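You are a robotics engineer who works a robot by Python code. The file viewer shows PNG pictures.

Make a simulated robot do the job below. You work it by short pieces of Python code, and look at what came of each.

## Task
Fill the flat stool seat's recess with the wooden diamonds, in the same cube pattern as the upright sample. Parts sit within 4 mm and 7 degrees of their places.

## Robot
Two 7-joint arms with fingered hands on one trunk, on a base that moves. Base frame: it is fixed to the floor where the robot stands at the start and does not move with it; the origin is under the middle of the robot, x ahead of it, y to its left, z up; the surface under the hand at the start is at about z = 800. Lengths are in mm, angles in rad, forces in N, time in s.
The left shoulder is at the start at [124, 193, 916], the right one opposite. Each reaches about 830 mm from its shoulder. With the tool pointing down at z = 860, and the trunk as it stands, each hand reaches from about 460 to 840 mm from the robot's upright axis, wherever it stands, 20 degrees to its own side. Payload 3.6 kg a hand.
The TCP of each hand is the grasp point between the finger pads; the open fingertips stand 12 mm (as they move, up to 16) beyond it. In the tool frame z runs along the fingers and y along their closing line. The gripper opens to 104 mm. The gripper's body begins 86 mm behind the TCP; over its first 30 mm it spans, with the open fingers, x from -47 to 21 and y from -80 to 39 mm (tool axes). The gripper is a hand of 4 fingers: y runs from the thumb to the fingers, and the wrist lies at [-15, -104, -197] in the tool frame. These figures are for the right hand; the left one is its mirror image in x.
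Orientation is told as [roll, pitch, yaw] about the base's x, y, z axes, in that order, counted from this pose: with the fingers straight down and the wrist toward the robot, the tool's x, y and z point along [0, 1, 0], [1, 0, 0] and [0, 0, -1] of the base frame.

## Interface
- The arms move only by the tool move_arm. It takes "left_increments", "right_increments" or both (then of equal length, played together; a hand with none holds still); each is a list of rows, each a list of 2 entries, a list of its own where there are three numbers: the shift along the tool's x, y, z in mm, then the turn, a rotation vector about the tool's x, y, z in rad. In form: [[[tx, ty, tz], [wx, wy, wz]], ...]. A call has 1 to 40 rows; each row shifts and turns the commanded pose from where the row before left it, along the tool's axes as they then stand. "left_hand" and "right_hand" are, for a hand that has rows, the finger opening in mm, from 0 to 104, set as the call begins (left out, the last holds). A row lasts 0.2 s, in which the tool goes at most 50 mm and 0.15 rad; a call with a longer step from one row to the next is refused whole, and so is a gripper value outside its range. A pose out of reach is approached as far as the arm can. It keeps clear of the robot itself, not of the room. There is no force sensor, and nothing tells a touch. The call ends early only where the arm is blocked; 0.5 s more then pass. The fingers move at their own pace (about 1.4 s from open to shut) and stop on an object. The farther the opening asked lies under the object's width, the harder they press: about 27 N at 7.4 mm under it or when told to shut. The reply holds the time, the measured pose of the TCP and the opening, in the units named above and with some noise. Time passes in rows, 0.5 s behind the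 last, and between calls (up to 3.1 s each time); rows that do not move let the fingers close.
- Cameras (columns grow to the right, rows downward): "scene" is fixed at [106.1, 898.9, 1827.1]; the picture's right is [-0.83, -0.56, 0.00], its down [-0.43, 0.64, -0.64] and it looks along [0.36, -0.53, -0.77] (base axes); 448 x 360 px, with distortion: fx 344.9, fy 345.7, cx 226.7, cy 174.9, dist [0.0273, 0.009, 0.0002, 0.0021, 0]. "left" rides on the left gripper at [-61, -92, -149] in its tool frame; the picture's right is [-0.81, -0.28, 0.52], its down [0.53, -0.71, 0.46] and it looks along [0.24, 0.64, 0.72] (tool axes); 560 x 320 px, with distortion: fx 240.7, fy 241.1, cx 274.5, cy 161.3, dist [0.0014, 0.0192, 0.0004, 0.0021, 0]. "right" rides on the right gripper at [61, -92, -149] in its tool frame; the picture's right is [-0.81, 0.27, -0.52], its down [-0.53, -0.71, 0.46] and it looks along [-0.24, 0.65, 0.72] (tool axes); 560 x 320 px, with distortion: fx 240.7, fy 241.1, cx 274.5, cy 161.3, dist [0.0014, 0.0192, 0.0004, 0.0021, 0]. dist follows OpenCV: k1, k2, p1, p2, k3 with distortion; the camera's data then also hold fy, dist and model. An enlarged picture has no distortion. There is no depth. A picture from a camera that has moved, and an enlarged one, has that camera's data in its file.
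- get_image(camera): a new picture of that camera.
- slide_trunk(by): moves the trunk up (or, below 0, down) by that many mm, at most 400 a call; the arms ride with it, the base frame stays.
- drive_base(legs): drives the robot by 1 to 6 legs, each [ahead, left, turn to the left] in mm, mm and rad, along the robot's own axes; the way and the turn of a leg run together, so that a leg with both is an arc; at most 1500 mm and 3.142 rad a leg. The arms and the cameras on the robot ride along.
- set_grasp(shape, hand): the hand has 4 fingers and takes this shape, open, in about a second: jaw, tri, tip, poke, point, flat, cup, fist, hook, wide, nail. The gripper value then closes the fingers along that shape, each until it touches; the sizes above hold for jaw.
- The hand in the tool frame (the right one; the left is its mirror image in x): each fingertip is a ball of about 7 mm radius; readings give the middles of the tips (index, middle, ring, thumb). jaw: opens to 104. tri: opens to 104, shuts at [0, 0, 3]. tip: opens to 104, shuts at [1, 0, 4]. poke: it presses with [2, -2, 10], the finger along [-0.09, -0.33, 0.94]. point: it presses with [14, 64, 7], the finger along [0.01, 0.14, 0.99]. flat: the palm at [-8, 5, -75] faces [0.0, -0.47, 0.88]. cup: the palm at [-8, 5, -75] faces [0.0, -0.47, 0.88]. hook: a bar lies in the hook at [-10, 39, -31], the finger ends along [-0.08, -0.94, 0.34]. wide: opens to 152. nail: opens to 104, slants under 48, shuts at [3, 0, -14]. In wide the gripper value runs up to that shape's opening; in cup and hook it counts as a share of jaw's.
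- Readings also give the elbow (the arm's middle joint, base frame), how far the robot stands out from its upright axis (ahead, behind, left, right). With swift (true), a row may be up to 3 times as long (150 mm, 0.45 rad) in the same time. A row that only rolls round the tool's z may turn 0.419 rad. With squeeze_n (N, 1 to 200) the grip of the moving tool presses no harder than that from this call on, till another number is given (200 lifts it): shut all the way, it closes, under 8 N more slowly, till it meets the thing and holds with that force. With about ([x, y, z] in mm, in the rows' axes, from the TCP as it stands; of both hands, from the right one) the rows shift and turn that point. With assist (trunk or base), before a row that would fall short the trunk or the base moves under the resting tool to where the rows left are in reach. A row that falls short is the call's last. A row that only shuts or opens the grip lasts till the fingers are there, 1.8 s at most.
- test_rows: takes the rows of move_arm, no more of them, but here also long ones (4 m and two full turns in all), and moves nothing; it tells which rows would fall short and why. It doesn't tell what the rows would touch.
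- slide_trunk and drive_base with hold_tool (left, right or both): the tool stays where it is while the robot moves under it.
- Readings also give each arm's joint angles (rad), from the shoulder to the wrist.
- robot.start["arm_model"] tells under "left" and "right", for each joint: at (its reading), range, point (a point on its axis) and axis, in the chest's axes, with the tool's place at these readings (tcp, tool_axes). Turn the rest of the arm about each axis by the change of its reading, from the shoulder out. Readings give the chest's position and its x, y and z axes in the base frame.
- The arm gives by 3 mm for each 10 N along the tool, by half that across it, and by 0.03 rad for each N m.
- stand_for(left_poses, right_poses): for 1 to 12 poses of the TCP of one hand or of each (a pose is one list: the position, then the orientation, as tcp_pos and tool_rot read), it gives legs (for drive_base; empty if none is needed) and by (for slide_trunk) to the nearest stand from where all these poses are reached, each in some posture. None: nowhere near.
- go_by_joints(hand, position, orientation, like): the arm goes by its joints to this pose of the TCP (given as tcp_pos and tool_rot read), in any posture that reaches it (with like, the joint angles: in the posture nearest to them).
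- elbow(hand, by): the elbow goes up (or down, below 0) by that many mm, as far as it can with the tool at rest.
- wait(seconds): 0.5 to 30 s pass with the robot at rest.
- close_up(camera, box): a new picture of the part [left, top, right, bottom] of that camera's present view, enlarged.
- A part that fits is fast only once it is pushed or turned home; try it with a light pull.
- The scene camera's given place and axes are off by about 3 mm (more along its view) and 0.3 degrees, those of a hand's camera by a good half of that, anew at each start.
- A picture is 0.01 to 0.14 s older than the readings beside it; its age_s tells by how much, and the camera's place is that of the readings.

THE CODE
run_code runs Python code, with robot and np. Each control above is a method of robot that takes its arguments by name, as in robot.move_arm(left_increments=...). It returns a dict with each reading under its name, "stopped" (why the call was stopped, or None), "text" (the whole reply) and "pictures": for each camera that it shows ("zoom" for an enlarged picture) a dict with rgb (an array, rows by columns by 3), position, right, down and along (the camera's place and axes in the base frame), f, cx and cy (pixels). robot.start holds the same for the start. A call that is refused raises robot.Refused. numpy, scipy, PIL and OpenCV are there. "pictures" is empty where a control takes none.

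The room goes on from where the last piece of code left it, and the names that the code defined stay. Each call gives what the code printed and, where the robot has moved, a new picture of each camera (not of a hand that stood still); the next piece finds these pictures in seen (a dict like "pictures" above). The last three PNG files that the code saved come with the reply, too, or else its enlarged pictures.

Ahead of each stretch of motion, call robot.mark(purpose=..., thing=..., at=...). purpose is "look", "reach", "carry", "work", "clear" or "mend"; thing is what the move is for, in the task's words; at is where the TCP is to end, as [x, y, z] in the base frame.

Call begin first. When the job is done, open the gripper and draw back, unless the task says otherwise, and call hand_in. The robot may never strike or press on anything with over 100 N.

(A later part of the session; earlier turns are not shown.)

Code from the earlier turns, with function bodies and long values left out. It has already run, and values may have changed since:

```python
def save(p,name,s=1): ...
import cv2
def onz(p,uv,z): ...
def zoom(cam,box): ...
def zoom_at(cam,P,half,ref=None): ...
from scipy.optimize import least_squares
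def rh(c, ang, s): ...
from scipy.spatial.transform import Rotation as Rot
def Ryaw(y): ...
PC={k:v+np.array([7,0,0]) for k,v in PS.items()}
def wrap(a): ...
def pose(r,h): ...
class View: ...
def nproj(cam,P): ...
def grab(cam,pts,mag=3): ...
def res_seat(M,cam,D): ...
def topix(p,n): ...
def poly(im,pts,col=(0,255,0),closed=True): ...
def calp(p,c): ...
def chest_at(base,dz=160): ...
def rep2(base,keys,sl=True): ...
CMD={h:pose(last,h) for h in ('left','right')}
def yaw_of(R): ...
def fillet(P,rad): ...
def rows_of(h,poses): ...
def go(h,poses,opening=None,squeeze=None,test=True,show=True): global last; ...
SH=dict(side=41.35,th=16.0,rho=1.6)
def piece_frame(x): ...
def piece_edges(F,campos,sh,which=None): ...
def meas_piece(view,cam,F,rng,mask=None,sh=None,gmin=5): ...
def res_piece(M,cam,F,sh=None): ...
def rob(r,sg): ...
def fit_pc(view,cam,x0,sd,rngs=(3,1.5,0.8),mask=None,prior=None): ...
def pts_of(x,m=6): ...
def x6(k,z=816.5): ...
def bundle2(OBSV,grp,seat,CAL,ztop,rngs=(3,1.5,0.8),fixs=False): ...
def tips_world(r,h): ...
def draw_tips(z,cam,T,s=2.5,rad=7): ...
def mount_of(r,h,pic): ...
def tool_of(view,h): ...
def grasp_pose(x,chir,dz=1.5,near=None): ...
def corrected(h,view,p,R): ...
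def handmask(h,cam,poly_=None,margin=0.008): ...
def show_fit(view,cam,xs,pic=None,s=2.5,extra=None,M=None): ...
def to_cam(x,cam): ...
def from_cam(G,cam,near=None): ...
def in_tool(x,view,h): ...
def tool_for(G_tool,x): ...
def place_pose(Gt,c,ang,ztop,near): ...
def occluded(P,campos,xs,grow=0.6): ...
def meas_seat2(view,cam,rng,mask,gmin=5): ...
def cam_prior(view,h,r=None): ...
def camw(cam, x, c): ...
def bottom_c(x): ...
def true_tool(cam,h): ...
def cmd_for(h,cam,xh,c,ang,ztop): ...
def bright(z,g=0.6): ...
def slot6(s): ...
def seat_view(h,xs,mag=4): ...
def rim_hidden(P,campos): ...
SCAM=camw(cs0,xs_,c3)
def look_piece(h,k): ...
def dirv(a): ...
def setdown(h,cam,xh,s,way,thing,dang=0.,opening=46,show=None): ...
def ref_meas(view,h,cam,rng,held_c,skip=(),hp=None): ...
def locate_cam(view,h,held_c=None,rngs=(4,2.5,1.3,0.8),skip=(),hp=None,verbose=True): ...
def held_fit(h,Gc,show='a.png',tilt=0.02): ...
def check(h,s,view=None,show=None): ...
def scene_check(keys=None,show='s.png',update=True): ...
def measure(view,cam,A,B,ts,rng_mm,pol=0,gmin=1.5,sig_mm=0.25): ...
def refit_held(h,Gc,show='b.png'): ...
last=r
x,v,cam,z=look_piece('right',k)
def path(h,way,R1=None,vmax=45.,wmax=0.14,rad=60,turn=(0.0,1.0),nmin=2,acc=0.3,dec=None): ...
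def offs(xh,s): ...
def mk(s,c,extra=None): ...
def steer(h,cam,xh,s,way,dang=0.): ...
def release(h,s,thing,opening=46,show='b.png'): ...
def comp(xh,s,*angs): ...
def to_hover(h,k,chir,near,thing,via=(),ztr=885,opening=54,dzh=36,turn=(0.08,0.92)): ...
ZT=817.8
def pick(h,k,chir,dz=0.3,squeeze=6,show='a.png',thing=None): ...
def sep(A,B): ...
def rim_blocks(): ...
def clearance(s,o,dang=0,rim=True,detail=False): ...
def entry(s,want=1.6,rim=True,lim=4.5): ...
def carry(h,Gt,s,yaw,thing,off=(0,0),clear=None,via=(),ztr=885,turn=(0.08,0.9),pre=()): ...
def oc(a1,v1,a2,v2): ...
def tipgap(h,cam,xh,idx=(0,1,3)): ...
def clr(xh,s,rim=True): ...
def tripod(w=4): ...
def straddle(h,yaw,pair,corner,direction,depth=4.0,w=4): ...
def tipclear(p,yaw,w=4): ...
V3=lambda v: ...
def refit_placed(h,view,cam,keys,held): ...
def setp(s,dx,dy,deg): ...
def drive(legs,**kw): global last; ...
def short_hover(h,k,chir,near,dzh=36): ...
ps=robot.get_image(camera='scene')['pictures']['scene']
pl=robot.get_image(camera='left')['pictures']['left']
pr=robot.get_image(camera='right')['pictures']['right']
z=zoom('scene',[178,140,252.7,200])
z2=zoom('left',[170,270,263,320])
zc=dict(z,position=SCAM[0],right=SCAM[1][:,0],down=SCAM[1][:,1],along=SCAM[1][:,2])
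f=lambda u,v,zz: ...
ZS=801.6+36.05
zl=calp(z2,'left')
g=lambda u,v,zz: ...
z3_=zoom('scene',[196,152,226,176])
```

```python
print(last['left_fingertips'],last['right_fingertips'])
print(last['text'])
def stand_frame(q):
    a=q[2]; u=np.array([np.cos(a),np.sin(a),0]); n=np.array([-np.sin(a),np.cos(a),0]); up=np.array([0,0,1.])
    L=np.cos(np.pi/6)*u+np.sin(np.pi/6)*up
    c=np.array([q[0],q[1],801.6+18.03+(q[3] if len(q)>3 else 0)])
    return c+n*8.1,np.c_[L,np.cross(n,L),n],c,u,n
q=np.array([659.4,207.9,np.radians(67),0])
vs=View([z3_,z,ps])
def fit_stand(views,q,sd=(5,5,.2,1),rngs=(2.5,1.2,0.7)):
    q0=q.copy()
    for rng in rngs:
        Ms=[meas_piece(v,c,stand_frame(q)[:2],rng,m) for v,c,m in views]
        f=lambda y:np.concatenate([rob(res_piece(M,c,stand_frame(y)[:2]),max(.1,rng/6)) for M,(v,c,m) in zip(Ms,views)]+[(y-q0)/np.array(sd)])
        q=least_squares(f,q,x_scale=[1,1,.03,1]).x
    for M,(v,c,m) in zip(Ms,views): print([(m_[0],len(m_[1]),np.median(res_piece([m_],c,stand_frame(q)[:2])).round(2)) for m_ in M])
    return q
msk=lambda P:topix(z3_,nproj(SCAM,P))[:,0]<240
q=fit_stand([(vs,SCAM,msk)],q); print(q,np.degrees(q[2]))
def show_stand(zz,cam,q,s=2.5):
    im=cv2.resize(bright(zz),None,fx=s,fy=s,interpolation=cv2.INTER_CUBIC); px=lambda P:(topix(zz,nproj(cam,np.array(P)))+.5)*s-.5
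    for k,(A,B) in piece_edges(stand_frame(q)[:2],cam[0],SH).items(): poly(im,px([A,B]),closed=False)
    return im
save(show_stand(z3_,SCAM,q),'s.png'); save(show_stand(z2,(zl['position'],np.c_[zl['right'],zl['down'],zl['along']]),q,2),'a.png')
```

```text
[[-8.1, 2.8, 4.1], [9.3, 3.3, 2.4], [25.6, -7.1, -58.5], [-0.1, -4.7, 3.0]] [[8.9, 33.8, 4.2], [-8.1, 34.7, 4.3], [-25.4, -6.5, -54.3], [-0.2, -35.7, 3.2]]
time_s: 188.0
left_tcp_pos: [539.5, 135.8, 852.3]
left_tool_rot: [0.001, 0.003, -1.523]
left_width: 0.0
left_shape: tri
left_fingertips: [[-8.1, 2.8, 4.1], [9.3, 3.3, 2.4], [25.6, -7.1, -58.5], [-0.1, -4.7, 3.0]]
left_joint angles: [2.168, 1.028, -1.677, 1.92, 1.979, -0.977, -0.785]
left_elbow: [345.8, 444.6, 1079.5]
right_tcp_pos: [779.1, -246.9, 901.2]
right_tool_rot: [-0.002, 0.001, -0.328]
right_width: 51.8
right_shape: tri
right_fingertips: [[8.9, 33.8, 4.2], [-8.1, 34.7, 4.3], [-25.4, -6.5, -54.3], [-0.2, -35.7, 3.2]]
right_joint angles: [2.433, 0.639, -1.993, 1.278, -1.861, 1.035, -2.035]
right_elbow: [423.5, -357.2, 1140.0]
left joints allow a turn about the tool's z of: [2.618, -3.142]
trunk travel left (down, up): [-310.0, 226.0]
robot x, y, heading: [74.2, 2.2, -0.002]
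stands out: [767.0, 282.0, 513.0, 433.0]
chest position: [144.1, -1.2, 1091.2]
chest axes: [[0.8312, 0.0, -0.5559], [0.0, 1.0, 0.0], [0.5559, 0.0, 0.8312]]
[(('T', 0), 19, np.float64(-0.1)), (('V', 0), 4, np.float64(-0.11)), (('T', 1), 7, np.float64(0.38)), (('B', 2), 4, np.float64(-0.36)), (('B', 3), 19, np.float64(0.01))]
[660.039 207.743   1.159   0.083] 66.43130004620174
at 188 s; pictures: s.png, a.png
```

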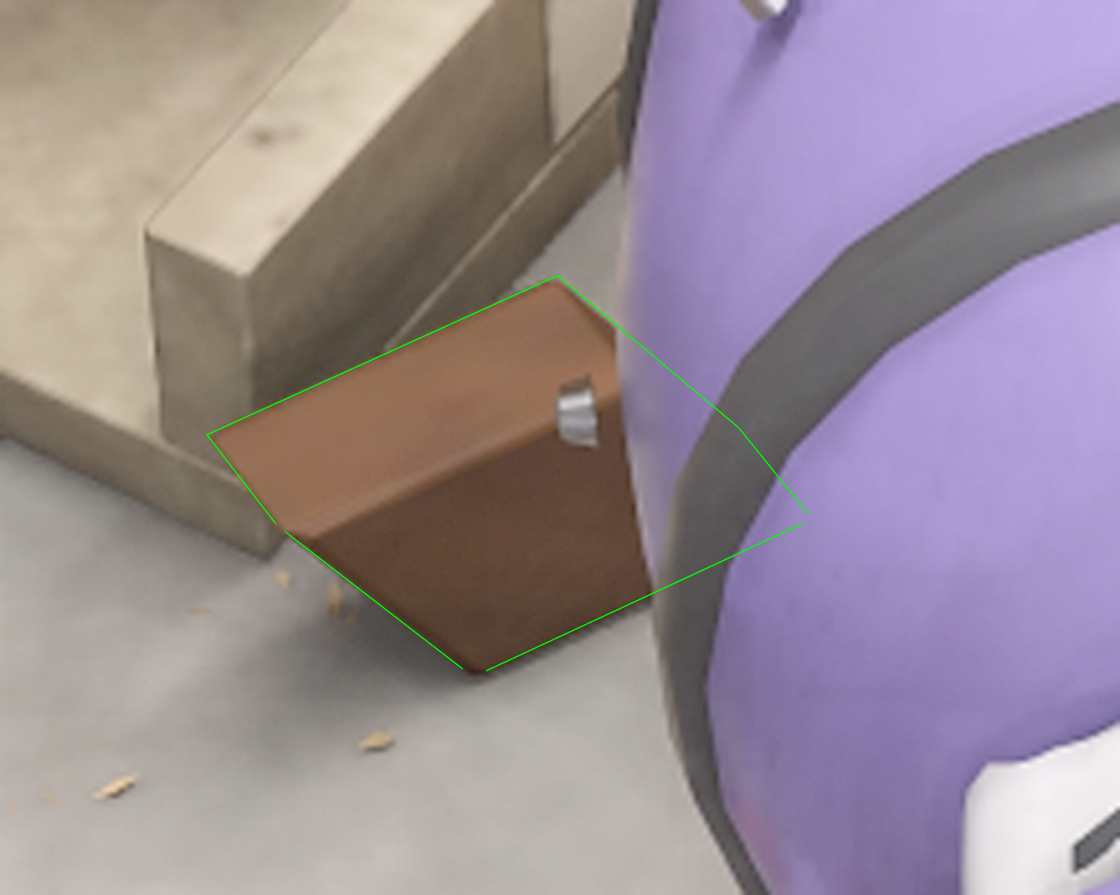

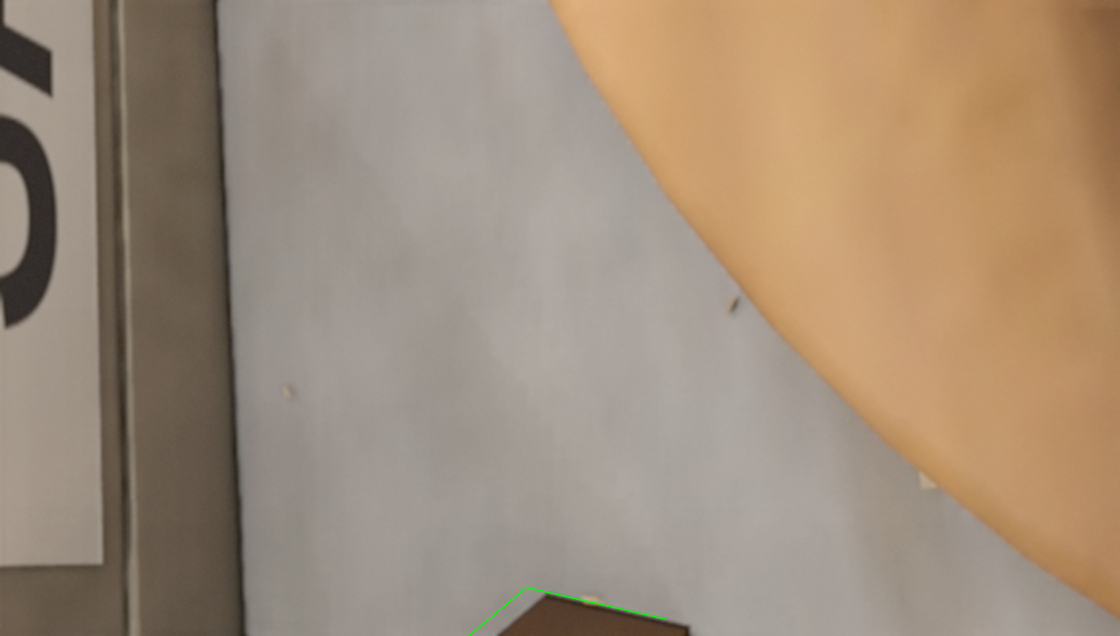

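```python
UP=np.array([0,0,1.])
def edge_grasp(q,beta=22,phi=42,s=6):
    o,Rp,c,u,n=stand_frame(q); b,ph=np.radians([beta,phi])
    y=-(np.cos(b)*u-np.sin(b)*UP); w1=np.sin(b)*u+np.cos(b)*UP; zt=-(np.cos(ph)*w1+np.sin(ph)*n); R=np.c_[np.cross(y,zt),y,zt]
    P=c+s*(0.5*u+0.866*UP)
    return P-R@np.array([-1.5,0,3.7]),R
pg,Rg=edge_grasp(q); print(pg,Rg, 'cam',pg+Rg@[-61,-92,-149],'wrist',pg+Rg@[15,-104,-197])
ph_=pg-Rg[:,2]*50
keep=dict(CMD)
def try_rows(h,poses):
    t=robot.test_rows(**{h+'_increments':rows_of(h,poses)})['text']; return t
p0=CMD['left'][0]
A=path('left',[[p0[0]+5,p0[1]+5,905],ph_+[-10,0,35],ph_],Rg,rad=40,turn=(0.15,0.95))
print(len(A),try_rows('left',A+[(pg,Rg)]))
for psi in (-100,-80,-60,-40):
    Rs=Ryaw(np.radians(psi))@Rot.from_rotvec([0,np.radians(-40),0]).as_matrix()
    ps_=np.array([625,310,813.])
    print(psi,(ps_+Rs@[15,-104,-197]).round(0),try_rows('left',A+[(pg,Rg),(pg+[0,0,35],Rg),(ps_+[0,0,35],Rs),(ps_,Rs),(ps_+[0,0,35],Ryaw(np.radians(psi)))]))
print(robot.start['arm_model']['left'])
```

```text
[660.554 212.325 828.389] [[ 0.781 -0.371  0.502]
 [-0.067 -0.85  -0.523]
 [ 0.62   0.375 -0.689]] cam [572.199 372.506 858.746] wrist [611.937 402.673 934.476]
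11 every row is in reach
left fingertips at the last pose, as now bent (base frame): [[653.0, 207.0, 822.0], [666.0, 207.0, 834.0], [651.0, 246.0, 883.0], [662.0, 214.0, 825.0]]
-100 [779. 388. 954.] left hand would fall short: row 14, 15, 16 (row 14: joint 6 at its end (1 is at the shoulder); short by 32.0 mm and 0.436 rad; another posture of the arm reaches the last pose; with assist the robot looks for a place from which the rows are in reach)
left fingertips at the last pose, as now bent (base frame): [[614.0, 308.0, 845.0], [632.0, 305.0, 846.0], [649.0, 312.0, 908.0], [624.0, 314.0, 846.0]]
-80 [743. 436. 954.] left hand would fall short: row 14, 15, 16 (row 14: the arm is stretched; short by 22.0 mm and 0.279 rad; another posture of the arm reaches the last pose; with assist the robot looks for a place from which the rows are in reach)
left fingertips at the last pose, as now bent (base frame): [[615.0, 305.0, 845.0], [633.0, 308.0, 846.0], [647.0, 320.0, 908.0], [623.0, 314.0, 846.0]]
-60 [693. 469. 954.] left hand would fall short: row 15 (row 15: the arm is stretched; short by 35.0 mm and 0.0 rad; another posture of the arm reaches the last pose; with assist the robot looks for a place from which the rows are in reach)
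left fingertips at the last pose, as now bent (base frame): [[617.0, 302.0, 845.0], [633.0, 311.0, 846.0], [642.0, 328.0, 908.0], [621.0, 313.0, 846.0]]
-40 [634. 483. 954.] every row is in reach
left fingertips at the last pose, as now bent (base frame): [[620.0, 300.0, 845.0], [632.0, 314.0, 846.0], [634.0, 333.0, 908.0], [620.0, 312.0, 846.0]]
{'at': [2.77542, 1.0739, -0.94841, 2.11639, 1.74673, -2.0101, 1.05505], 'range': [[-1.15192, 2.96706], [-0.40143, 2.56563], [-2.56563, 2.56563], [0.03491, 2.51327], [-2.86234, 2.86234], [-2.00713, 2.00713], [-3.00197, 3.00197]], 'point': [[20.0, 124.6, 0.0], [20.0, 192.6, 0.0], [36.0, 274.9, 41.7], [64.8, 455.6, 164.4], [33.8, 399.1, 236.4], [-31.8, 244.9, 337.8], [22.2, 244.9, 327.6]], 'axis': [[0.0, -1.0, 0.0], [-0.9337, 0.0, 0.358], [-0.1707, -0.8791, -0.4451], [0.9421, -0.2779, 0.1876], [0.3352, 0.7873, -0.5175], [-0.161, -0.4933, -0.8548], [-0.9827, 0.0, 0.1851]], 'slides': [False, False, False, False, False, False, False], 'tcp': [178.2, 229.9, 262.3], 'tool_axes': [[0.0, 1.0, -0.0002], [0.7392, 0.0002, 0.6735], [0.6735, -0.0001, -0.7392]]}
at 188 s; pictures: scene
```

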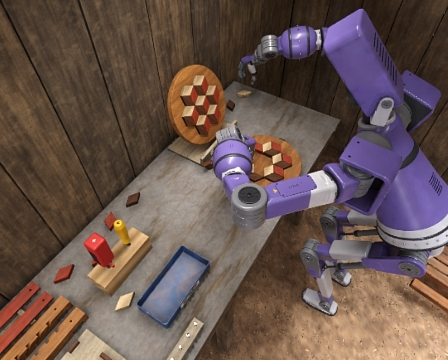

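```python
robot.mark(purpose='mend',thing='dropped dark wooden diamond',at=pg.tolist())
go('left',A,opening=66)
last=robot.set_grasp(shape='tip',hand='left'); print(last['left_fingertips'],last['left_width'],last['left_elbow'],last['left_joint angles'])
o,Rp,c,u,n=stand_frame(q)
corn=np.array([o+Rp@np.r_[v,zz] for v in rh([0,0],0,48) for zz in (0,-16)])
v=grab('left',corn,5); cam=cam_prior(v,'left')
zz=zoom_at('left',c,75,v.pics[-1])
save(show_stand(zz,cam,q,2),'a.png')
```

```text
left t 190.6 n 11 tcp [633.9 237.3 863.5] err [-1.55 -1.16  0.66] rot err [-0.7  3.4 -5. ] w 63.8 stop None
[[-1.0, 54.4, 4.1], [9.0, -3.0, -46.4], [25.1, -7.4, -55.8], [0.3, -58.5, 2.1]] 100.2 [301.5, 463.5, 1018.7] [1.703, 1.143, -1.276, 1.389, 2.686, -1.131, -2.3]
at 191 s; pictures: scene, left, a.png
```

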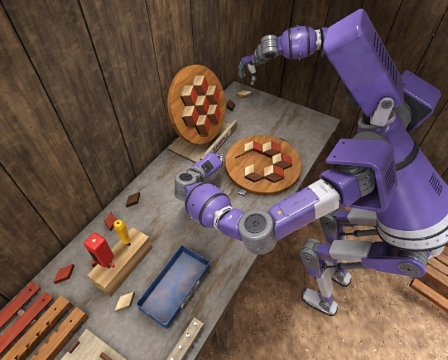

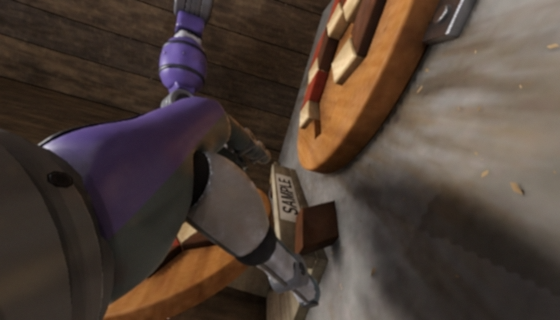

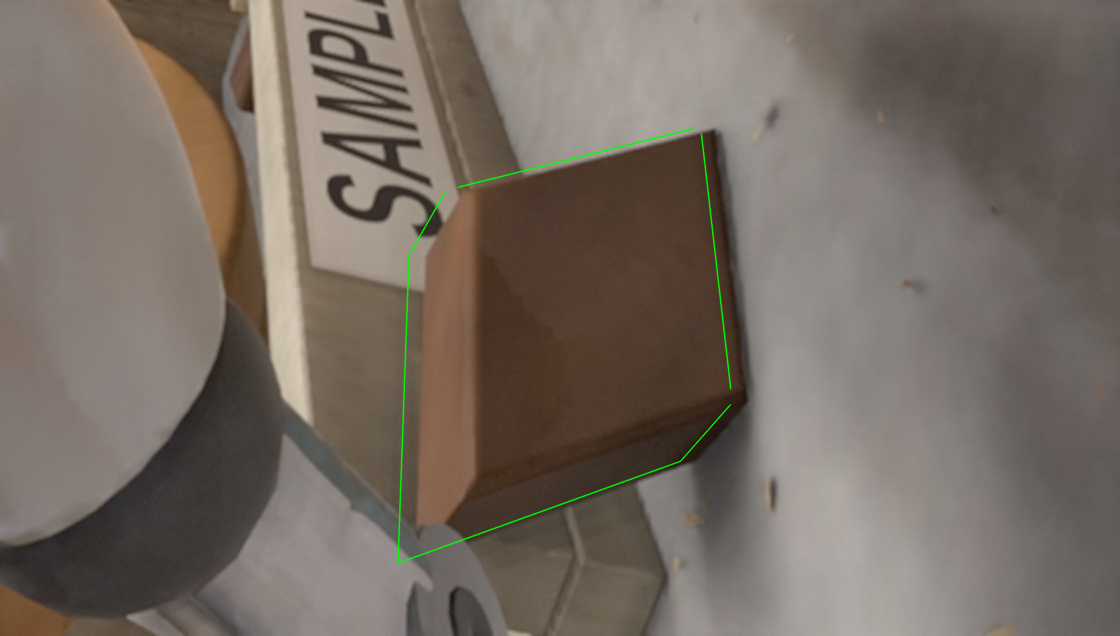

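```python
q2=q.copy(); q2[3]=-1.7
q2=fit_stand([(v,cam,None)],q2,sd=(2,2,.1,2),rngs=(2.0,1.2,0.7)); print(q2,np.degrees(q2[2]))
save(show_stand(zz,cam,q2,2),'a.png')
pt,Rt=true_tool(cam,'left'); print('true tool',pt,'cmd',CMD['left'][0])
def edge_grasp(q,beta=22,phi=42,s=6):
    o,Rp,c,u,n=stand_frame(q); b,ph=np.radians([beta,phi])
    y=-(np.cos(b)*u-np.sin(b)*UP); w1=np.sin(b)*u+np.cos(b)*UP; zt=-(np.cos(ph)*w1+np.sin(ph)*n); R=np.c_[np.cross(y,zt),y,zt]
    P=c+s*(0.5*u+0.866*UP)-0.3*n
    return P-R@np.array([-0.4,-1.0,3.5]),R
pg,Rg2=edge_grasp(q2); print(pg,np.degrees(Rot.from_matrix(Rg2@Rt.T).as_rotvec()))
```

```text
[(('B', 0), 16, np.float64(-0.05)), (('T', 1), 19, np.float64(0.95)), (('V', 1), 4, np.float64(-0.02)), (('T', 2), 19, np.float64(-0.03)), (('B', 3), 18, np.float64(0.05)), (('V', 3), 4, np.float64(-0.03))]
[660.479 206.482   1.145  -2.438] 65.58145606654747
true tool [633.773 238.299 863.262] cmd [635.454 238.461 862.841]
[660.192 210.069 825.423] [-0.081 -0.175 -0.668]
at 191 s; pictures: a.png
```

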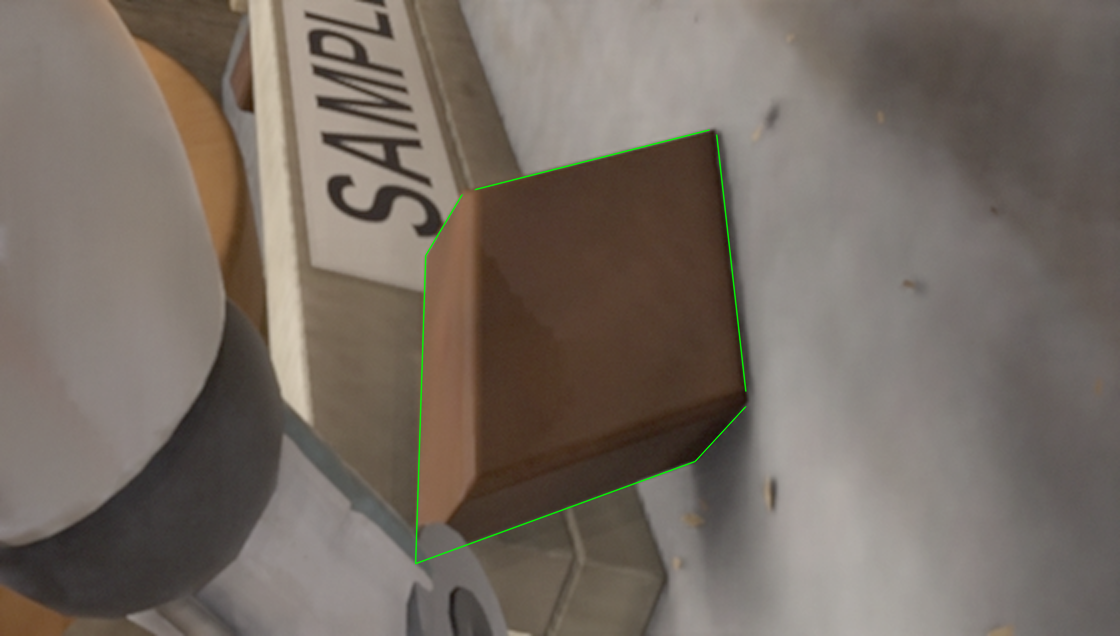

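```python
pc=pg+CMD['left'][0]-pt; Rc=Rg2@Rt.T@CMD['left'][1]
robot.mark(purpose='mend',thing='dropped dark wooden diamond',at=pg.tolist())
go('left',path('left',[pc-Rc[:,2]*25,pc],Rc,vmax=14,rad=12,turn=(0,.6),nmin=6),opening=52)
print(last['left_fingertips'])
v=grab('left',corn,5); cam=cam_prior(v,'left'); zz=zoom_at('left',c,85,v.pics[-1])
q3=fit_stand([(v,cam,handmask('left',cam))],q2,sd=(1.5,1.5,.03,1.5),rngs=(2.0,1.2,0.7)); print(q3)
pt,Rt=true_tool(cam,'left'); T=pt+np.array(last['left_fingertips'])[[0,3]]@Rt.T
o,Rp,c,u,n=stand_frame(q3); m=0.866*u-0.5*UP; w=0.5*u+0.866*UP
print('tips in (m,w,n)',((T-c)@np.c_[m,w,n]).round(1),'over table',T[:,2]-7-801.6-q3[3])
save(show_stand(zz,cam,q3,2),'a.png')
```

```text
left t 193.2 n 6 tcp [661.3 210.9 824.8] err [-0.57  0.67 -0.2 ] rot err [ 1.5 -4.1 -1.6] w 52.7 stop None
[[-0.7, 33.6, 4.5], [8.7, -4.9, -46.4], [25.1, -7.4, -55.8], [-0.3, -35.2, 2.6]]
[(('B', 0), 2, np.float64(-0.02)), (('T', 1), 19, np.float64(-0.0)), (('V', 1), 4, np.float64(-0.01)), (('T', 2), 19, np.float64(0.01)), (('B', 3), 1, np.float64(-0.05)), (('V', 3), 3, np.float64(0.1))]
[661.304 206.675   1.16   -3.178]
tips in (m,w,n) [[-32.9  -0.3   0. ]
 [ 35.   11.1  -0.1]] over table [27.248  3.134]
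at 193 s; pictures: scene, left, a.png
```

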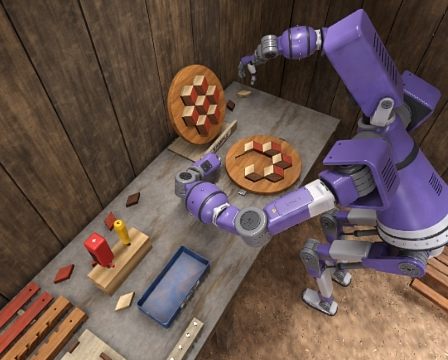

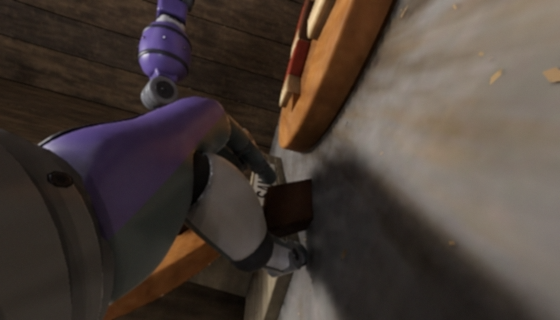

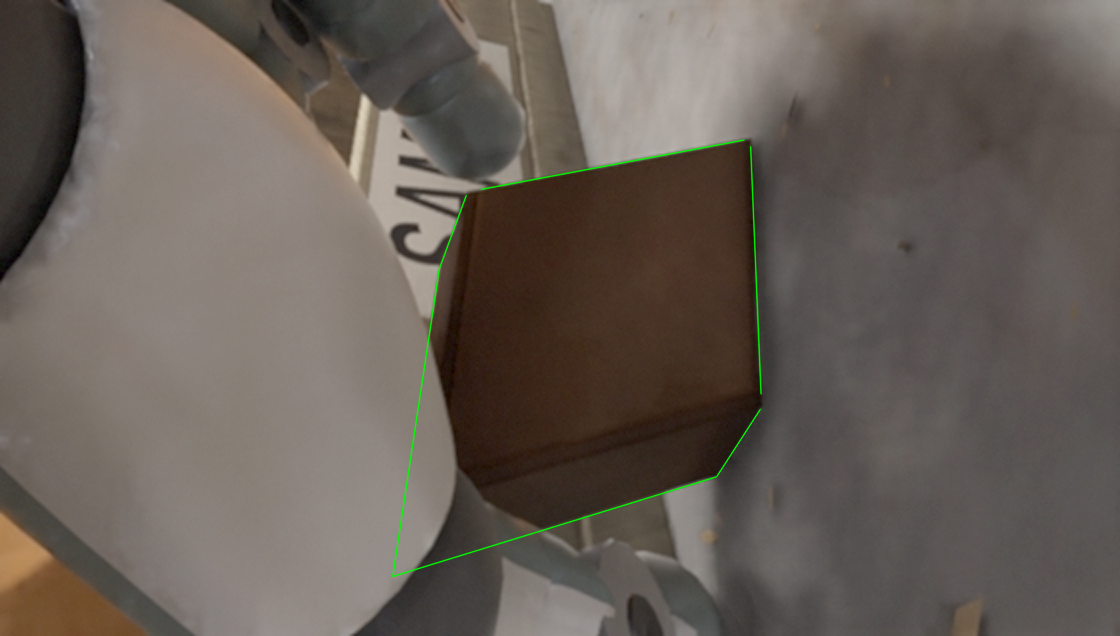

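```python
go('left',[CMD['left']],opening=0,squeeze=6); print(last['left_fingertips'])
v=grab('left',corn,5); cam=cam_prior(v,'left'); zz=zoom_at('left',c,85,v.pics[-1])
q4=fit_stand([(v,cam,handmask('left',cam))],q3,sd=(1.5,1.5,.03,1.5),rngs=(2.5,1.2,0.7)); print(q4)
pt,Rt=true_tool(cam,'left'); T=pt+np.array(last['left_fingertips'])[[0,3]]@Rt.T
o,Rp,c,u,n=stand_frame(q4); m=0.866*u-0.5*UP; w=0.5*u+0.866*UP
print('tips in (m,w,n)',((T-c)@np.c_[m,w,n]).round(1))
save(show_stand(zz,cam,q4,2),'a.png')
```

```text
left t 194.9 n 1 tcp [661.2 210.9 825. ] err [-0.67  0.67 -0.  ] rot err [ 1.5 -4.1 -1.6] w 32.4 stop None
[[-0.3, 21.7, 4.2], [9.1, -3.8, -53.7], [25.1, -7.4, -60.2], [-0.4, -24.7, 3.4]]
[(('B', 0), 2, np.float64(0.02)), (('T', 1), 19, np.float64(0.09)), (('V', 1), 4, np.float64(0.14)), (('T', 2), 19, np.float64(-0.04)), (('B', 3), 1, np.float64(-0.05)), (('V', 3), 4, np.float64(0.05))]
[661.03  205.998   1.153  -2.685]
tips in (m,w,n) [[-20.4   2.   -0.3]
 [ 25.4   9.1  -0.1]]
at 195 s; pictures: scene, left, a.png
```

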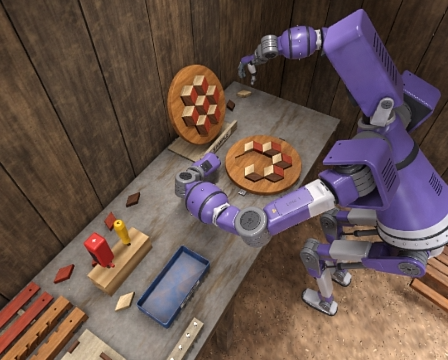

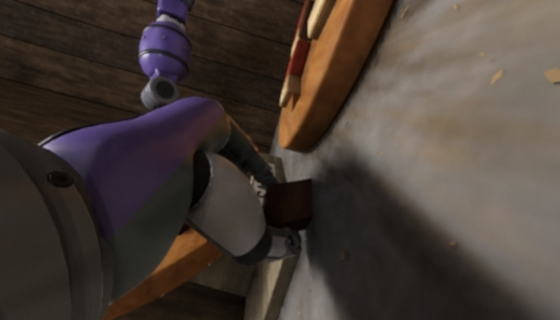

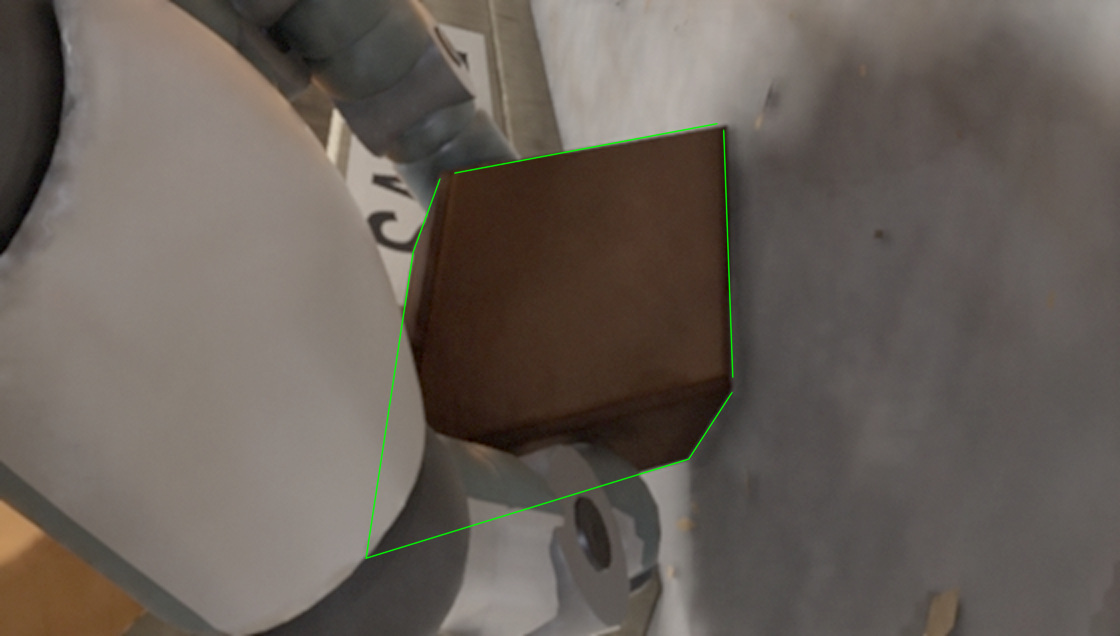

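```python
ct=Rt.T@(c-pt); Rpt=Rt.T@Rp; print(ct,Rpt[:,2])
Rs=Ryaw(np.radians(-40))@Rot.from_rotvec([0,np.radians(-43),0]).as_matrix(); print('normal at set-down',Rs@Rpt[:,2])
pset=np.array([618,298,809.7])-Rs@ct; p0=CMD['left'][0]
B=path('left',[p0+[-4,3,26],pset+[0,0,42],pset+[0,0,9]],Rs,rad=22,turn=(0.12,0.85),wmax=0.13)
for p_,R_ in B: print((p_+R_@ct).round(0),'low',min((p_+R_@(Rt.T@(k_-pt)))[2] for k_ in [o+Rp@np.r_[v_,z_] for v_ in rh([0,0],0,41.6) for z_ in (0,-16.2)]).round(1),end='; ')
print(len(B),try_rows('left',B+[(pset-[0,0,3],Rs)]))
robot.mark(purpose='mend',thing='dropped dark wooden diamond',at=pset.tolist())
go('left',B); print(last['left_fingertips'],last['left_joint angles'])
vv=View([robot.get_image(camera='left')['pictures']['left']]); cam=cam_prior(vv,'left'); pt,Rt=true_tool(cam,'left')
Rp=Rt@Rpt; c=pt+Rt@ct; o=c+Rp[:,2]*8.1
zz=zoom_at('left',c,85,vv.pics[-1]); im=cv2.resize(bright(zz),None,fx=2,fy=2,interpolation=cv2.INTER_CUBIC); px=lambda P:(topix(zz,nproj(cam,np.array(P)))+.5)*2-.5
for k,(A_,B_) in piece_edges((o,Rp),cam[0],SH).items(): poly(im,px([A_,B_]),closed=False)
save(im,'a.png'); save(bright(zoom_at('scene',c,40)),'s.png',2)
```

```text
[-3.939  1.762  7.487] [-0.741  0.009 -0.672]
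normal at set-down [-0.046 -0.07   0.996]
[662. 205. 819.] low 801.4; [661. 206. 822.] low 803.8; [661. 206. 825.] low 807.3; [660. 207. 830.] low 811.7; [659. 209. 835.] low 816.6; [656. 213. 840.] low 820.5; [653. 219. 843.] low 823.2; [650. 225. 845.] low 824.2; [646. 232. 845.] low 824.5; [643. 240. 846.] low 825.0; [640. 247. 847.] low 825.9; [637. 254. 847.] low 827.1; [634. 261. 848.] low 828.6; [631. 268. 848.] low 830.5; [628. 275. 849.] low 832.7; [625. 281. 850.] low 834.9; [622. 288. 849.] low 835.8; [620. 294. 845.] low 833.9; [618. 297. 839.] low 828.3; [618. 298. 833.] low 822.5; [618. 298. 828.] low 817.5; [618. 298. 824.] low 813.6; [618. 298. 821.] low 810.7; [618. 298. 820.] low 808.9; [618. 298. 819.] low 808.1; 25 every row is in reach
left fingertips at the last pose, as now bent (base frame): [[635.0, 288.0, 807.0], [645.0, 340.0, 843.0], [653.0, 354.0, 837.0], [600.0, 319.0, 808.0]]
left t 200.2 n 25 tcp [621.6 303.3 822.8] err [-0.18 -1.95  1.31] rot err [-2.4 -0.6 -2.9] w 32.0 stop None
[[-0.3, 21.7, 4.2], [9.2, -2.3, -58.4], [24.9, -5.0, -65.9], [-0.4, -24.7, 3.4]] [1.813, 0.944, -1.375, 0.862, 2.438, -1.422, -0.71]
at 200 s; pictures: scene, left, a.png, s.png
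```

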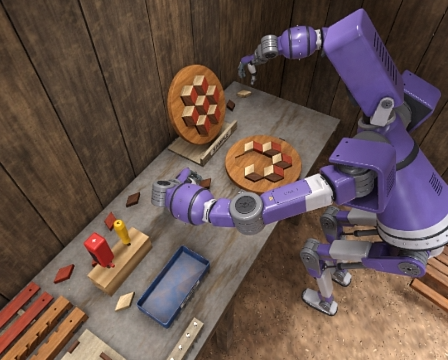

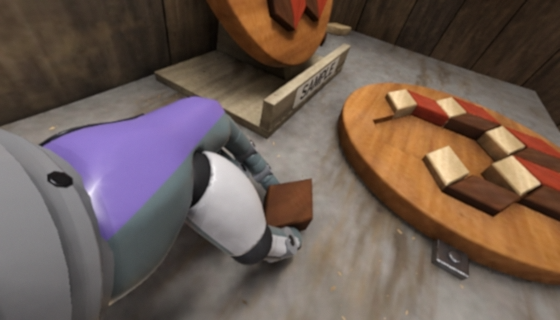

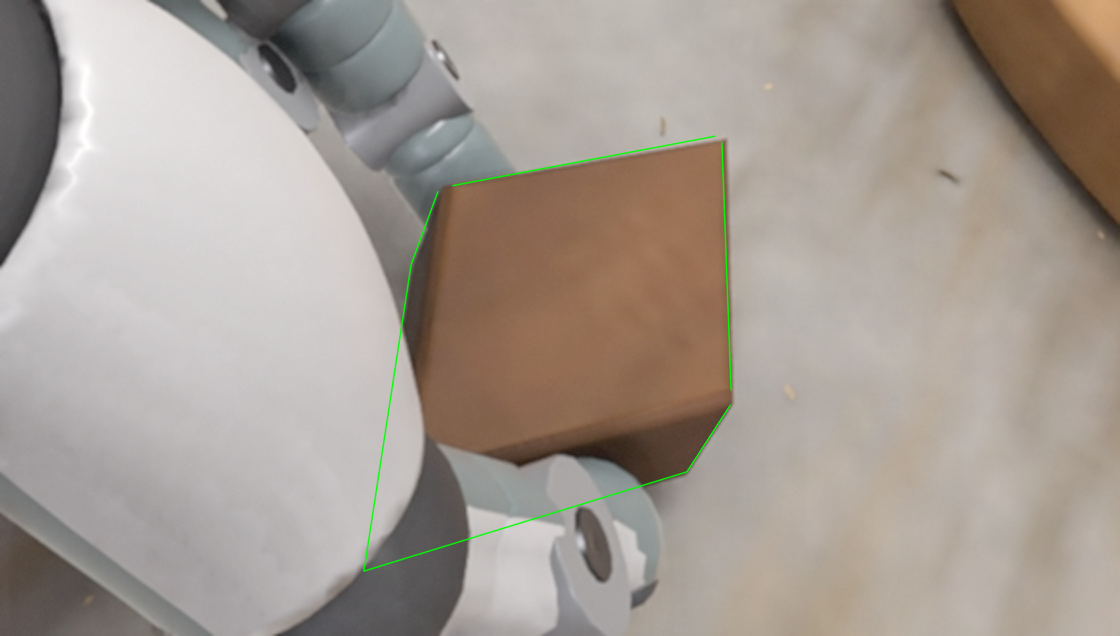

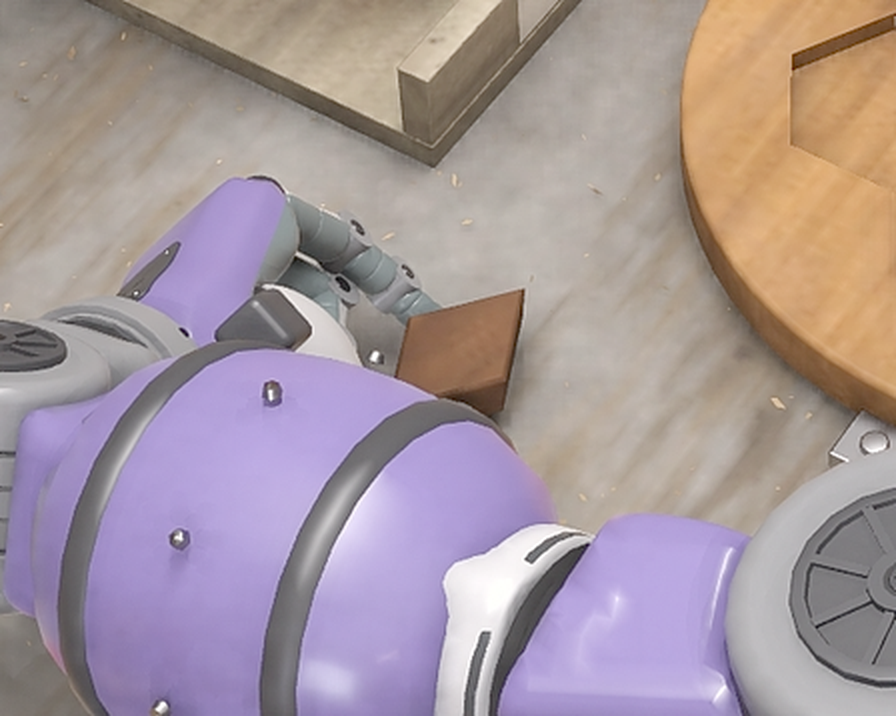

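```python
v=seat_view('left',[]); camS=locate_cam(v,'left'); ptS,RtS=true_tool(camS,'left'); cS=ptS+RtS@ct
print('centre by arm',c,'by seat',cS,'normal',RtS@Rpt[:,2])
```

```text
cam corr [0.11 0.16 1.93] [ 2.2 -1.9 -0.7] sd [0.18 0.19 0.18] n 626 inl 459
   T0:-0.0 F0:-0.2 T1:0.2 T2:0.2 T4:0.1 T5:-0.1 | R7.T2:-0.1 R7.T3:-0.0 R5.T2:-0.0 R5.T3:-0.0 L5.T1:0.4 L5.T2:-0.0 R2.B1:-0.2 R2.T2:-0.3 R2.T3:-0.0 D7.T1:0.4 D7.T2:0.0 D7.T3:-0.0 L2.B0:0.3 L2.T1:0.4 L2.T2:0.1 R6.T2:-0.2 R6.T3:0.3 D6.T2:-0.1 D6.B3:-0.1 L3.T1:0.4 L3.T2:-0.0 D3.T1:0.0 D3.T2:-0.1 D3.T3:0.5 D5.B0:-0.2 D5.B1:-0.3 D5.T2:0.1 D5.T3:-0.3 L6.T0:-0.6 L6.T1:0.4 L6.T2:0.3 L6.B3:-0.3 L7.T1:-0.4 L7.T2:0.5 L7.B3:0.6
centre by arm [616.871 296.446 819.598] by seat [616.976 296.612 821.502] normal [-0.05  -0.07   0.996]
at 200 s; pictures: 1054_zoom.png, 1055_zoom.png, 1056_zoom.png
```

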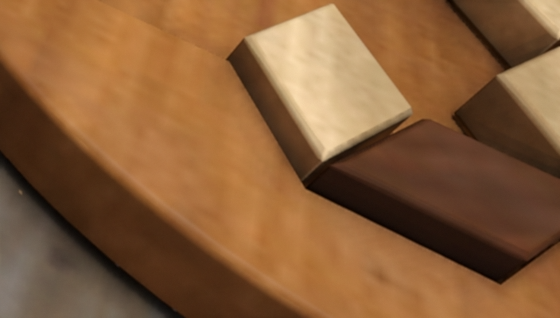

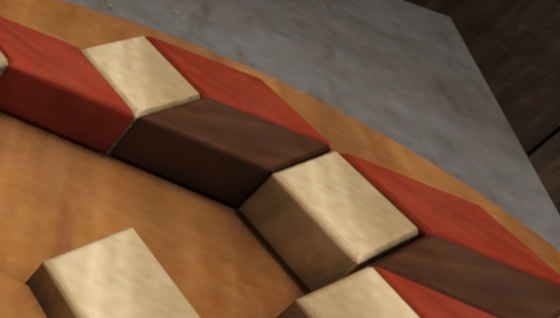

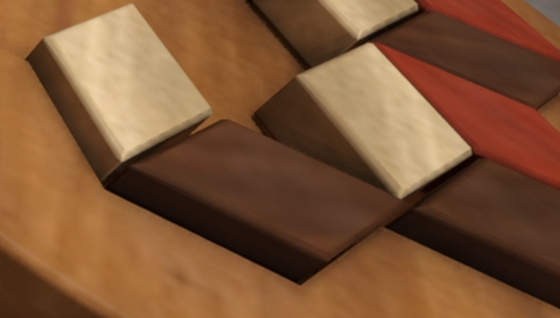

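```python
p0,R0=CMD['left']; Rs2=R0@Rot.from_rotvec([0,np.radians(-3),0]).as_matrix()
pd=p0+R0@ct-Rs2@ct-[0,0,10.3]
go('left',path('left',[pd],Rs2,vmax=5,nmin=3))
Lx=(RtS@Rpt)[:,0]; al=np.arctan2(Lx[1],Lx[0]); PC['d1']=np.array([cS[0],cS[1],al]); print(PC['d1'],np.degrees(al))
go('left',[CMD['left']],opening=54)
p,R=grasp_pose(x6('d1',ZT),-1,near=np.radians(-40)); print(p,np.degrees(yaw_of(R)))
robot.mark(purpose='mend',thing='dropped dark wooden diamond',at=[p[0],p[1],ZT+36])
p0=CMD['left'][0]
go('left',path('left',[p0-CMD['left'][1][:,2]*6+[0,0,16],[p[0],p[1],ZT+36]],R,rad=10,turn=(0.15,1.0),wmax=0.14))
last=robot.set_grasp(shape='tri',hand='left'); print(last['left_fingertips'],last['left_width'])
x,v,cam,zz=look_piece('left','d1'); zz['rgb']=bright(zz); save(show_fit(v,cam,[x],zz,2),'a.png')
```

```text
left t 201.1 n 3 tcp [620.  303.6 813.1] err [-1.87 -1.75  2.33] rot err [-742.8  238.2 -652. ] w 32.0 stop None
[616.976 296.612   1.536] 88.0293519278239
left t 202.7 n 1 tcp [620.1 303.7 813.3] err [-1.77 -1.65  2.53] rot err [-739.3  239.1 -654.8] w 53.9 stop None
[613.846 295.594 822.369] -31.970648072176118
Traceback (most recent call last):
  File "code93", line 9, in <module>
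    go('left',path('left',[p0-CMD['left'][1][:,2]*6+[0,0,16],[p[0],p[1],ZT+36]],R,rad=10,turn=(0.15,1.0),wmax=0.14))
    ~~^^^^^^^^^^^^^^^^^^^^^^^^^^^^^^^^^^^^^^^^^^^^^^^^^^^^^^^^^^^^^^^^^^^^^^^^^^^^^^^^^^^^^^^^^^^^^^^^^^^^^^^^^^^^^^
  File "code24", line 33, in go
    if 'every row is in reach' not in t: raise RuntimeError(t)
                                         ^^^^^^^^^^^^^^^^^^^^^
RuntimeError: left hand would fall short: row 5, 6 (row 5: the arm is stretched; short by 6.0 mm and 0.105 rad; the last pose is in reach with the trunk moved by -50.0 mm; with assist the robot looks for a place from which the rows are in reach)
left fingertips at the last pose, as now bent (base frame): [[620.0, 261.0, 852.0], [648.0, 310.0, 883.0], [664.0, 319.0, 878.0], [600.0, 327.0, 852.0]]
at 203 s; pictures: scene, left
```

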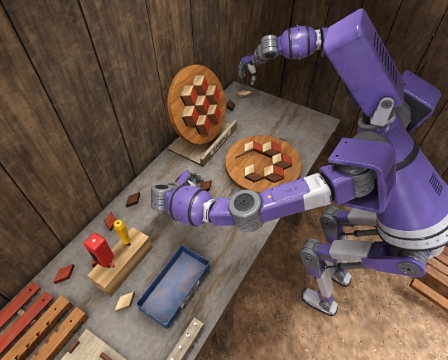

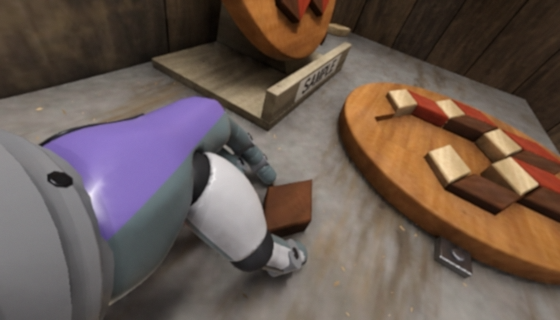

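```python
R0=np.array([[0,1,0],[1,0,0],[0,0,-1.]])
import types, dis, builtins
used=set()
def gl(co):
    for i in dis.get_instructions(co):
        if i.opname=='LOAD_GLOBAL': yield i.argval
    for c_ in co.co_consts:
        if isinstance(c_,types.CodeType): yield from gl(c_)
G_=globals(); use={}
for k_,f_ in list(G_.items()):
    fs=[f_] if isinstance(f_,types.FunctionType) else ([m_ for m_ in vars(f_).values() if isinstance(m_,types.FunctionType)] if isinstance(f_,type) and f_.__name__ in('View','Arm') else [])
    for f2 in fs:
        if f2.__globals__ is G_:
            for nm in gl(f2.__code__):
                if nm in G_ and not callable(G_[nm]) and not isinstance(G_[nm],types.ModuleType): use.setdefault(nm,set()).add(k_)
print({k:sorted(v)[:4] for k,v in use.items()})
pp,RR=pose(last,'left'); print(pp,Rot.from_matrix(RR@CMD['left'][1].T).as_rotvec()*1000)
```

```text
{'robot': ['carry', 'drive', 'go', 'grab'], 'R0': ['R2rpy', 'rpy2R'], 'AM': ['Arm', 'fk', 'ik'], 'st': ['scan'], 'TH': ['coarse_piece', 'fit_piece'], 'CH': ['fit_piece'], 'SIDE': ['coarse_piece'], 'zl': ['g'], 'PC': ['bundle2', 'look_piece', 'options', 'rep2'], 'ARM': ['best2', 'report'], 'SL': ['carry', 'clearance', 'clr', 'comp'], 'OBS': ['best2'], 'zz': ['px'], 'cam': ['px'], 'CAL': ['calp', 'cam_prior', 'true_tool'], 'CMD': ['carry', 'cmd_for', 'corrected', 'drive'], 'SH': ['bottom_c', 'bundle2', 'carry', 'clearance'], 'zc': ['f'], 'MOUNT': ['cam_prior', 'tool_of', 'true_tool'], 'THUMB': ['handmask'], 'seat': ['check', 'dirv', 'held_fit', 'locate_cam'], 'last': ['cam_prior', 'drive', 'held_fit', 'tipgap'], 'PLACED': ['check', 'clearance', 'held_fit', 'locate_cam'], 'ZTOP': ['carry', 'comp', 'held_fit', 'offs'], 'RP': ['scene_check', 'seat_view'], 'HAND': ['check', 'ref_meas', 'refit_placed'],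 'ZT': ['look_piece', 'refit_held', 'short_hover', 'to_hover'], 'SCAM': ['msk', 'scene_check'], 'HOV': ['look_piece'], 'BIAS': ['carry'], 'VIEWLOG': ['held_fit'], 'RB': ['clearance'], 'z3_': ['msk'], 'UP': ['edge_grasp']}
[620.1 303.7 813.3] [ 1.941  0.979 -5.869]
at 203 s; pictures: none, as the robot has not moved
```

```python
p,R=grasp_pose(x6('d1',ZT),-1,near=np.radians(-40)); print(p,np.degrees(yaw_of(R)),R[:,2])
robot.mark(purpose='mend',thing='dropped dark wooden diamond',at=[p[0],p[1],ZT+36])
p0=CMD['left'][0]
go('left',path('left',[p0-CMD['left'][1][:,2]*6+[0,0,16],[p[0],p[1],ZT+36]],R,rad=10,turn=(0.15,1.0),wmax=0.14))
last=robot.set_grasp(shape='tri',hand='left'); print(last['left_fingertips'],last['left_width'])
x,v,cam,zz=look_piece('left','d1'); zz['rgb']=bright(zz); save(show_fit(v,cam,[x],zz,2),'a.png')
```

```text
[614.593 292.795 819.3  ] -31.970648072176118 [ 0.  0. -1.]
left t 205.3 n 10 tcp [613.  291.5 853.9] err [-1.59 -1.3   0.1 ] rot err [ 1.  -4.1 -3. ] w 54.1 stop None
[[-8.3, 57.8, 2.6], [9.0, 53.7, 4.3], [25.5, -7.1, -55.3], [-0.5, -59.2, 2.3]] 100.1
d1 seen [616.53 298.65 815.95] 85.89 vs map [-0.4  2. ] {'B0': '5/5', 'B1': '17/19', 'T2': '19/19', 'V2': '4/4', 'T3': '7/7'}
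at 206 s; pictures: scene, left, a.png
```

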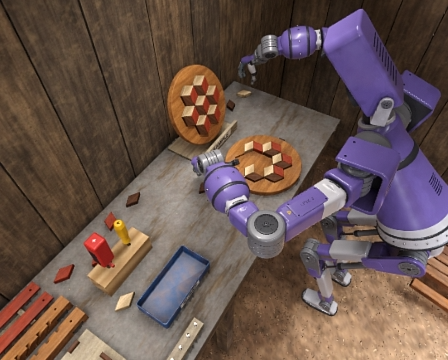

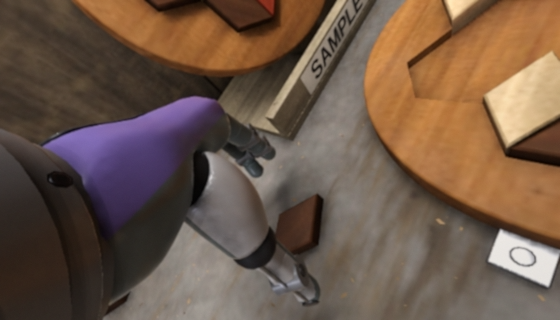

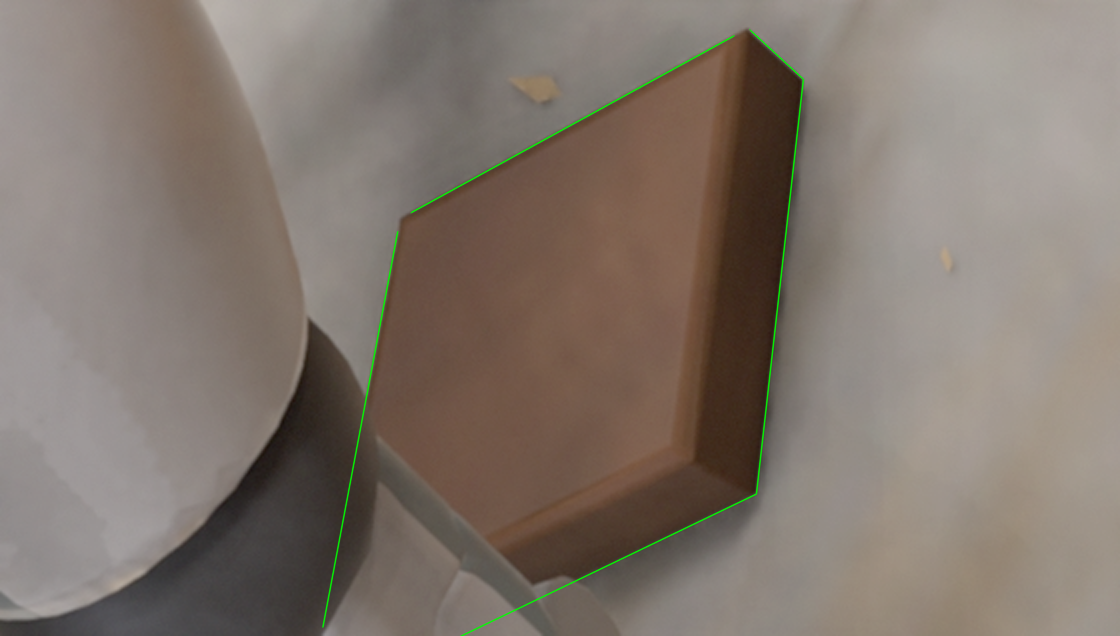

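```python
def pick(h,k,chir,dz=0.0,squeeze=6,show='a.png',opening=None,shift=4.5):
    x,v,cam,z=look_piece(h,k); pt,Rt=true_tool(cam,h)
    p,R=grasp_pose(x,chir,dz=dz,near=yaw_of(CMD[h][1])); p=p+R[:,0]*(shift-4.5)*chir; pc=p+CMD[h][0]-pt; Rc=Ryaw(yaw_of(R)+wrap(yaw_of(CMD[h][1])-yaw_of(Rt)))
    assert np.linalg.norm((pc-CMD[h][0])[:2])<8
    robot.mark(purpose='reach',thing={'r':'red','d':'dark','l':'light'}[k[0]]+' wooden diamond',at=p.tolist())
    go(h,path(h,[[pc[0],pc[1],pc[2]+20],pc],Rc,vmax=16,rad=12,turn=(0,0.6),nmin=4),opening=opening)
    r=go(h,[CMD[h]],opening=0,squeeze=squeeze); print(r[h+'_fingertips'])
    vg=grab(h,pts_of(x),6); cam=cam_prior(vg,h)
    xg,info,sd,M=fit_pc(vg,cam,x,[2,2,.6,.1,.004,.004],rngs=(3,1.5,0.7),mask=handmask(h,cam))
    pt,Rt=true_tool(cam,h); o,Rp=piece_frame(xg); Gt=(Rt.T@(o-pt),Rt.T@Rp); print('held',xg[:3].round(2),np.degrees(xg[3]).round(2),info,'in tool',Gt[0].round(2))
    z=zoom_at(h,xg[:3]-[0,0,6],80,vg.pics[-1]); z['rgb']=bright(z); save(show_fit(vg,cam,[xg],z,1.6),show)
    return Gt,to_cam(xg,cam)
GtL,GcL=pick('left','d1',-1,dz=-0.4,opening=54)
```

```text
d1 seen [616.53 298.65 815.96] 85.88 vs map [-0.4  2. ] {'B0': '5/5', 'B1': '15/19', 'T2': '19/19', 'V2': '4/4', 'T3': '7/7'}
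left t 207.6 n 4 tcp [615.5 294.7 816.7] err [-0.26 -1.17  1.05] rot err [ 1.9 -2.5  0.3] w 57.0 stop None
left t 209.3 n 1 tcp [615.4 294.7 816.8] err [-0.36 -1.17  1.15] rot err [ 1.9 -2.5  0.3] w 32.2 stop None
[[-9.2, 21.7, 4.5], [9.1, 21.0, 3.8], [24.7, -6.7, -60.4], [-0.2, -25.8, 2.5]]
held [616.83 296.68 816.14] 86.22 {'B0': '1/1', 'B1': '19/19', 'T2': '19/19'} in tool [2.94 0.56 0.06]
at 209 s; pictures: scene, left, a.png
```

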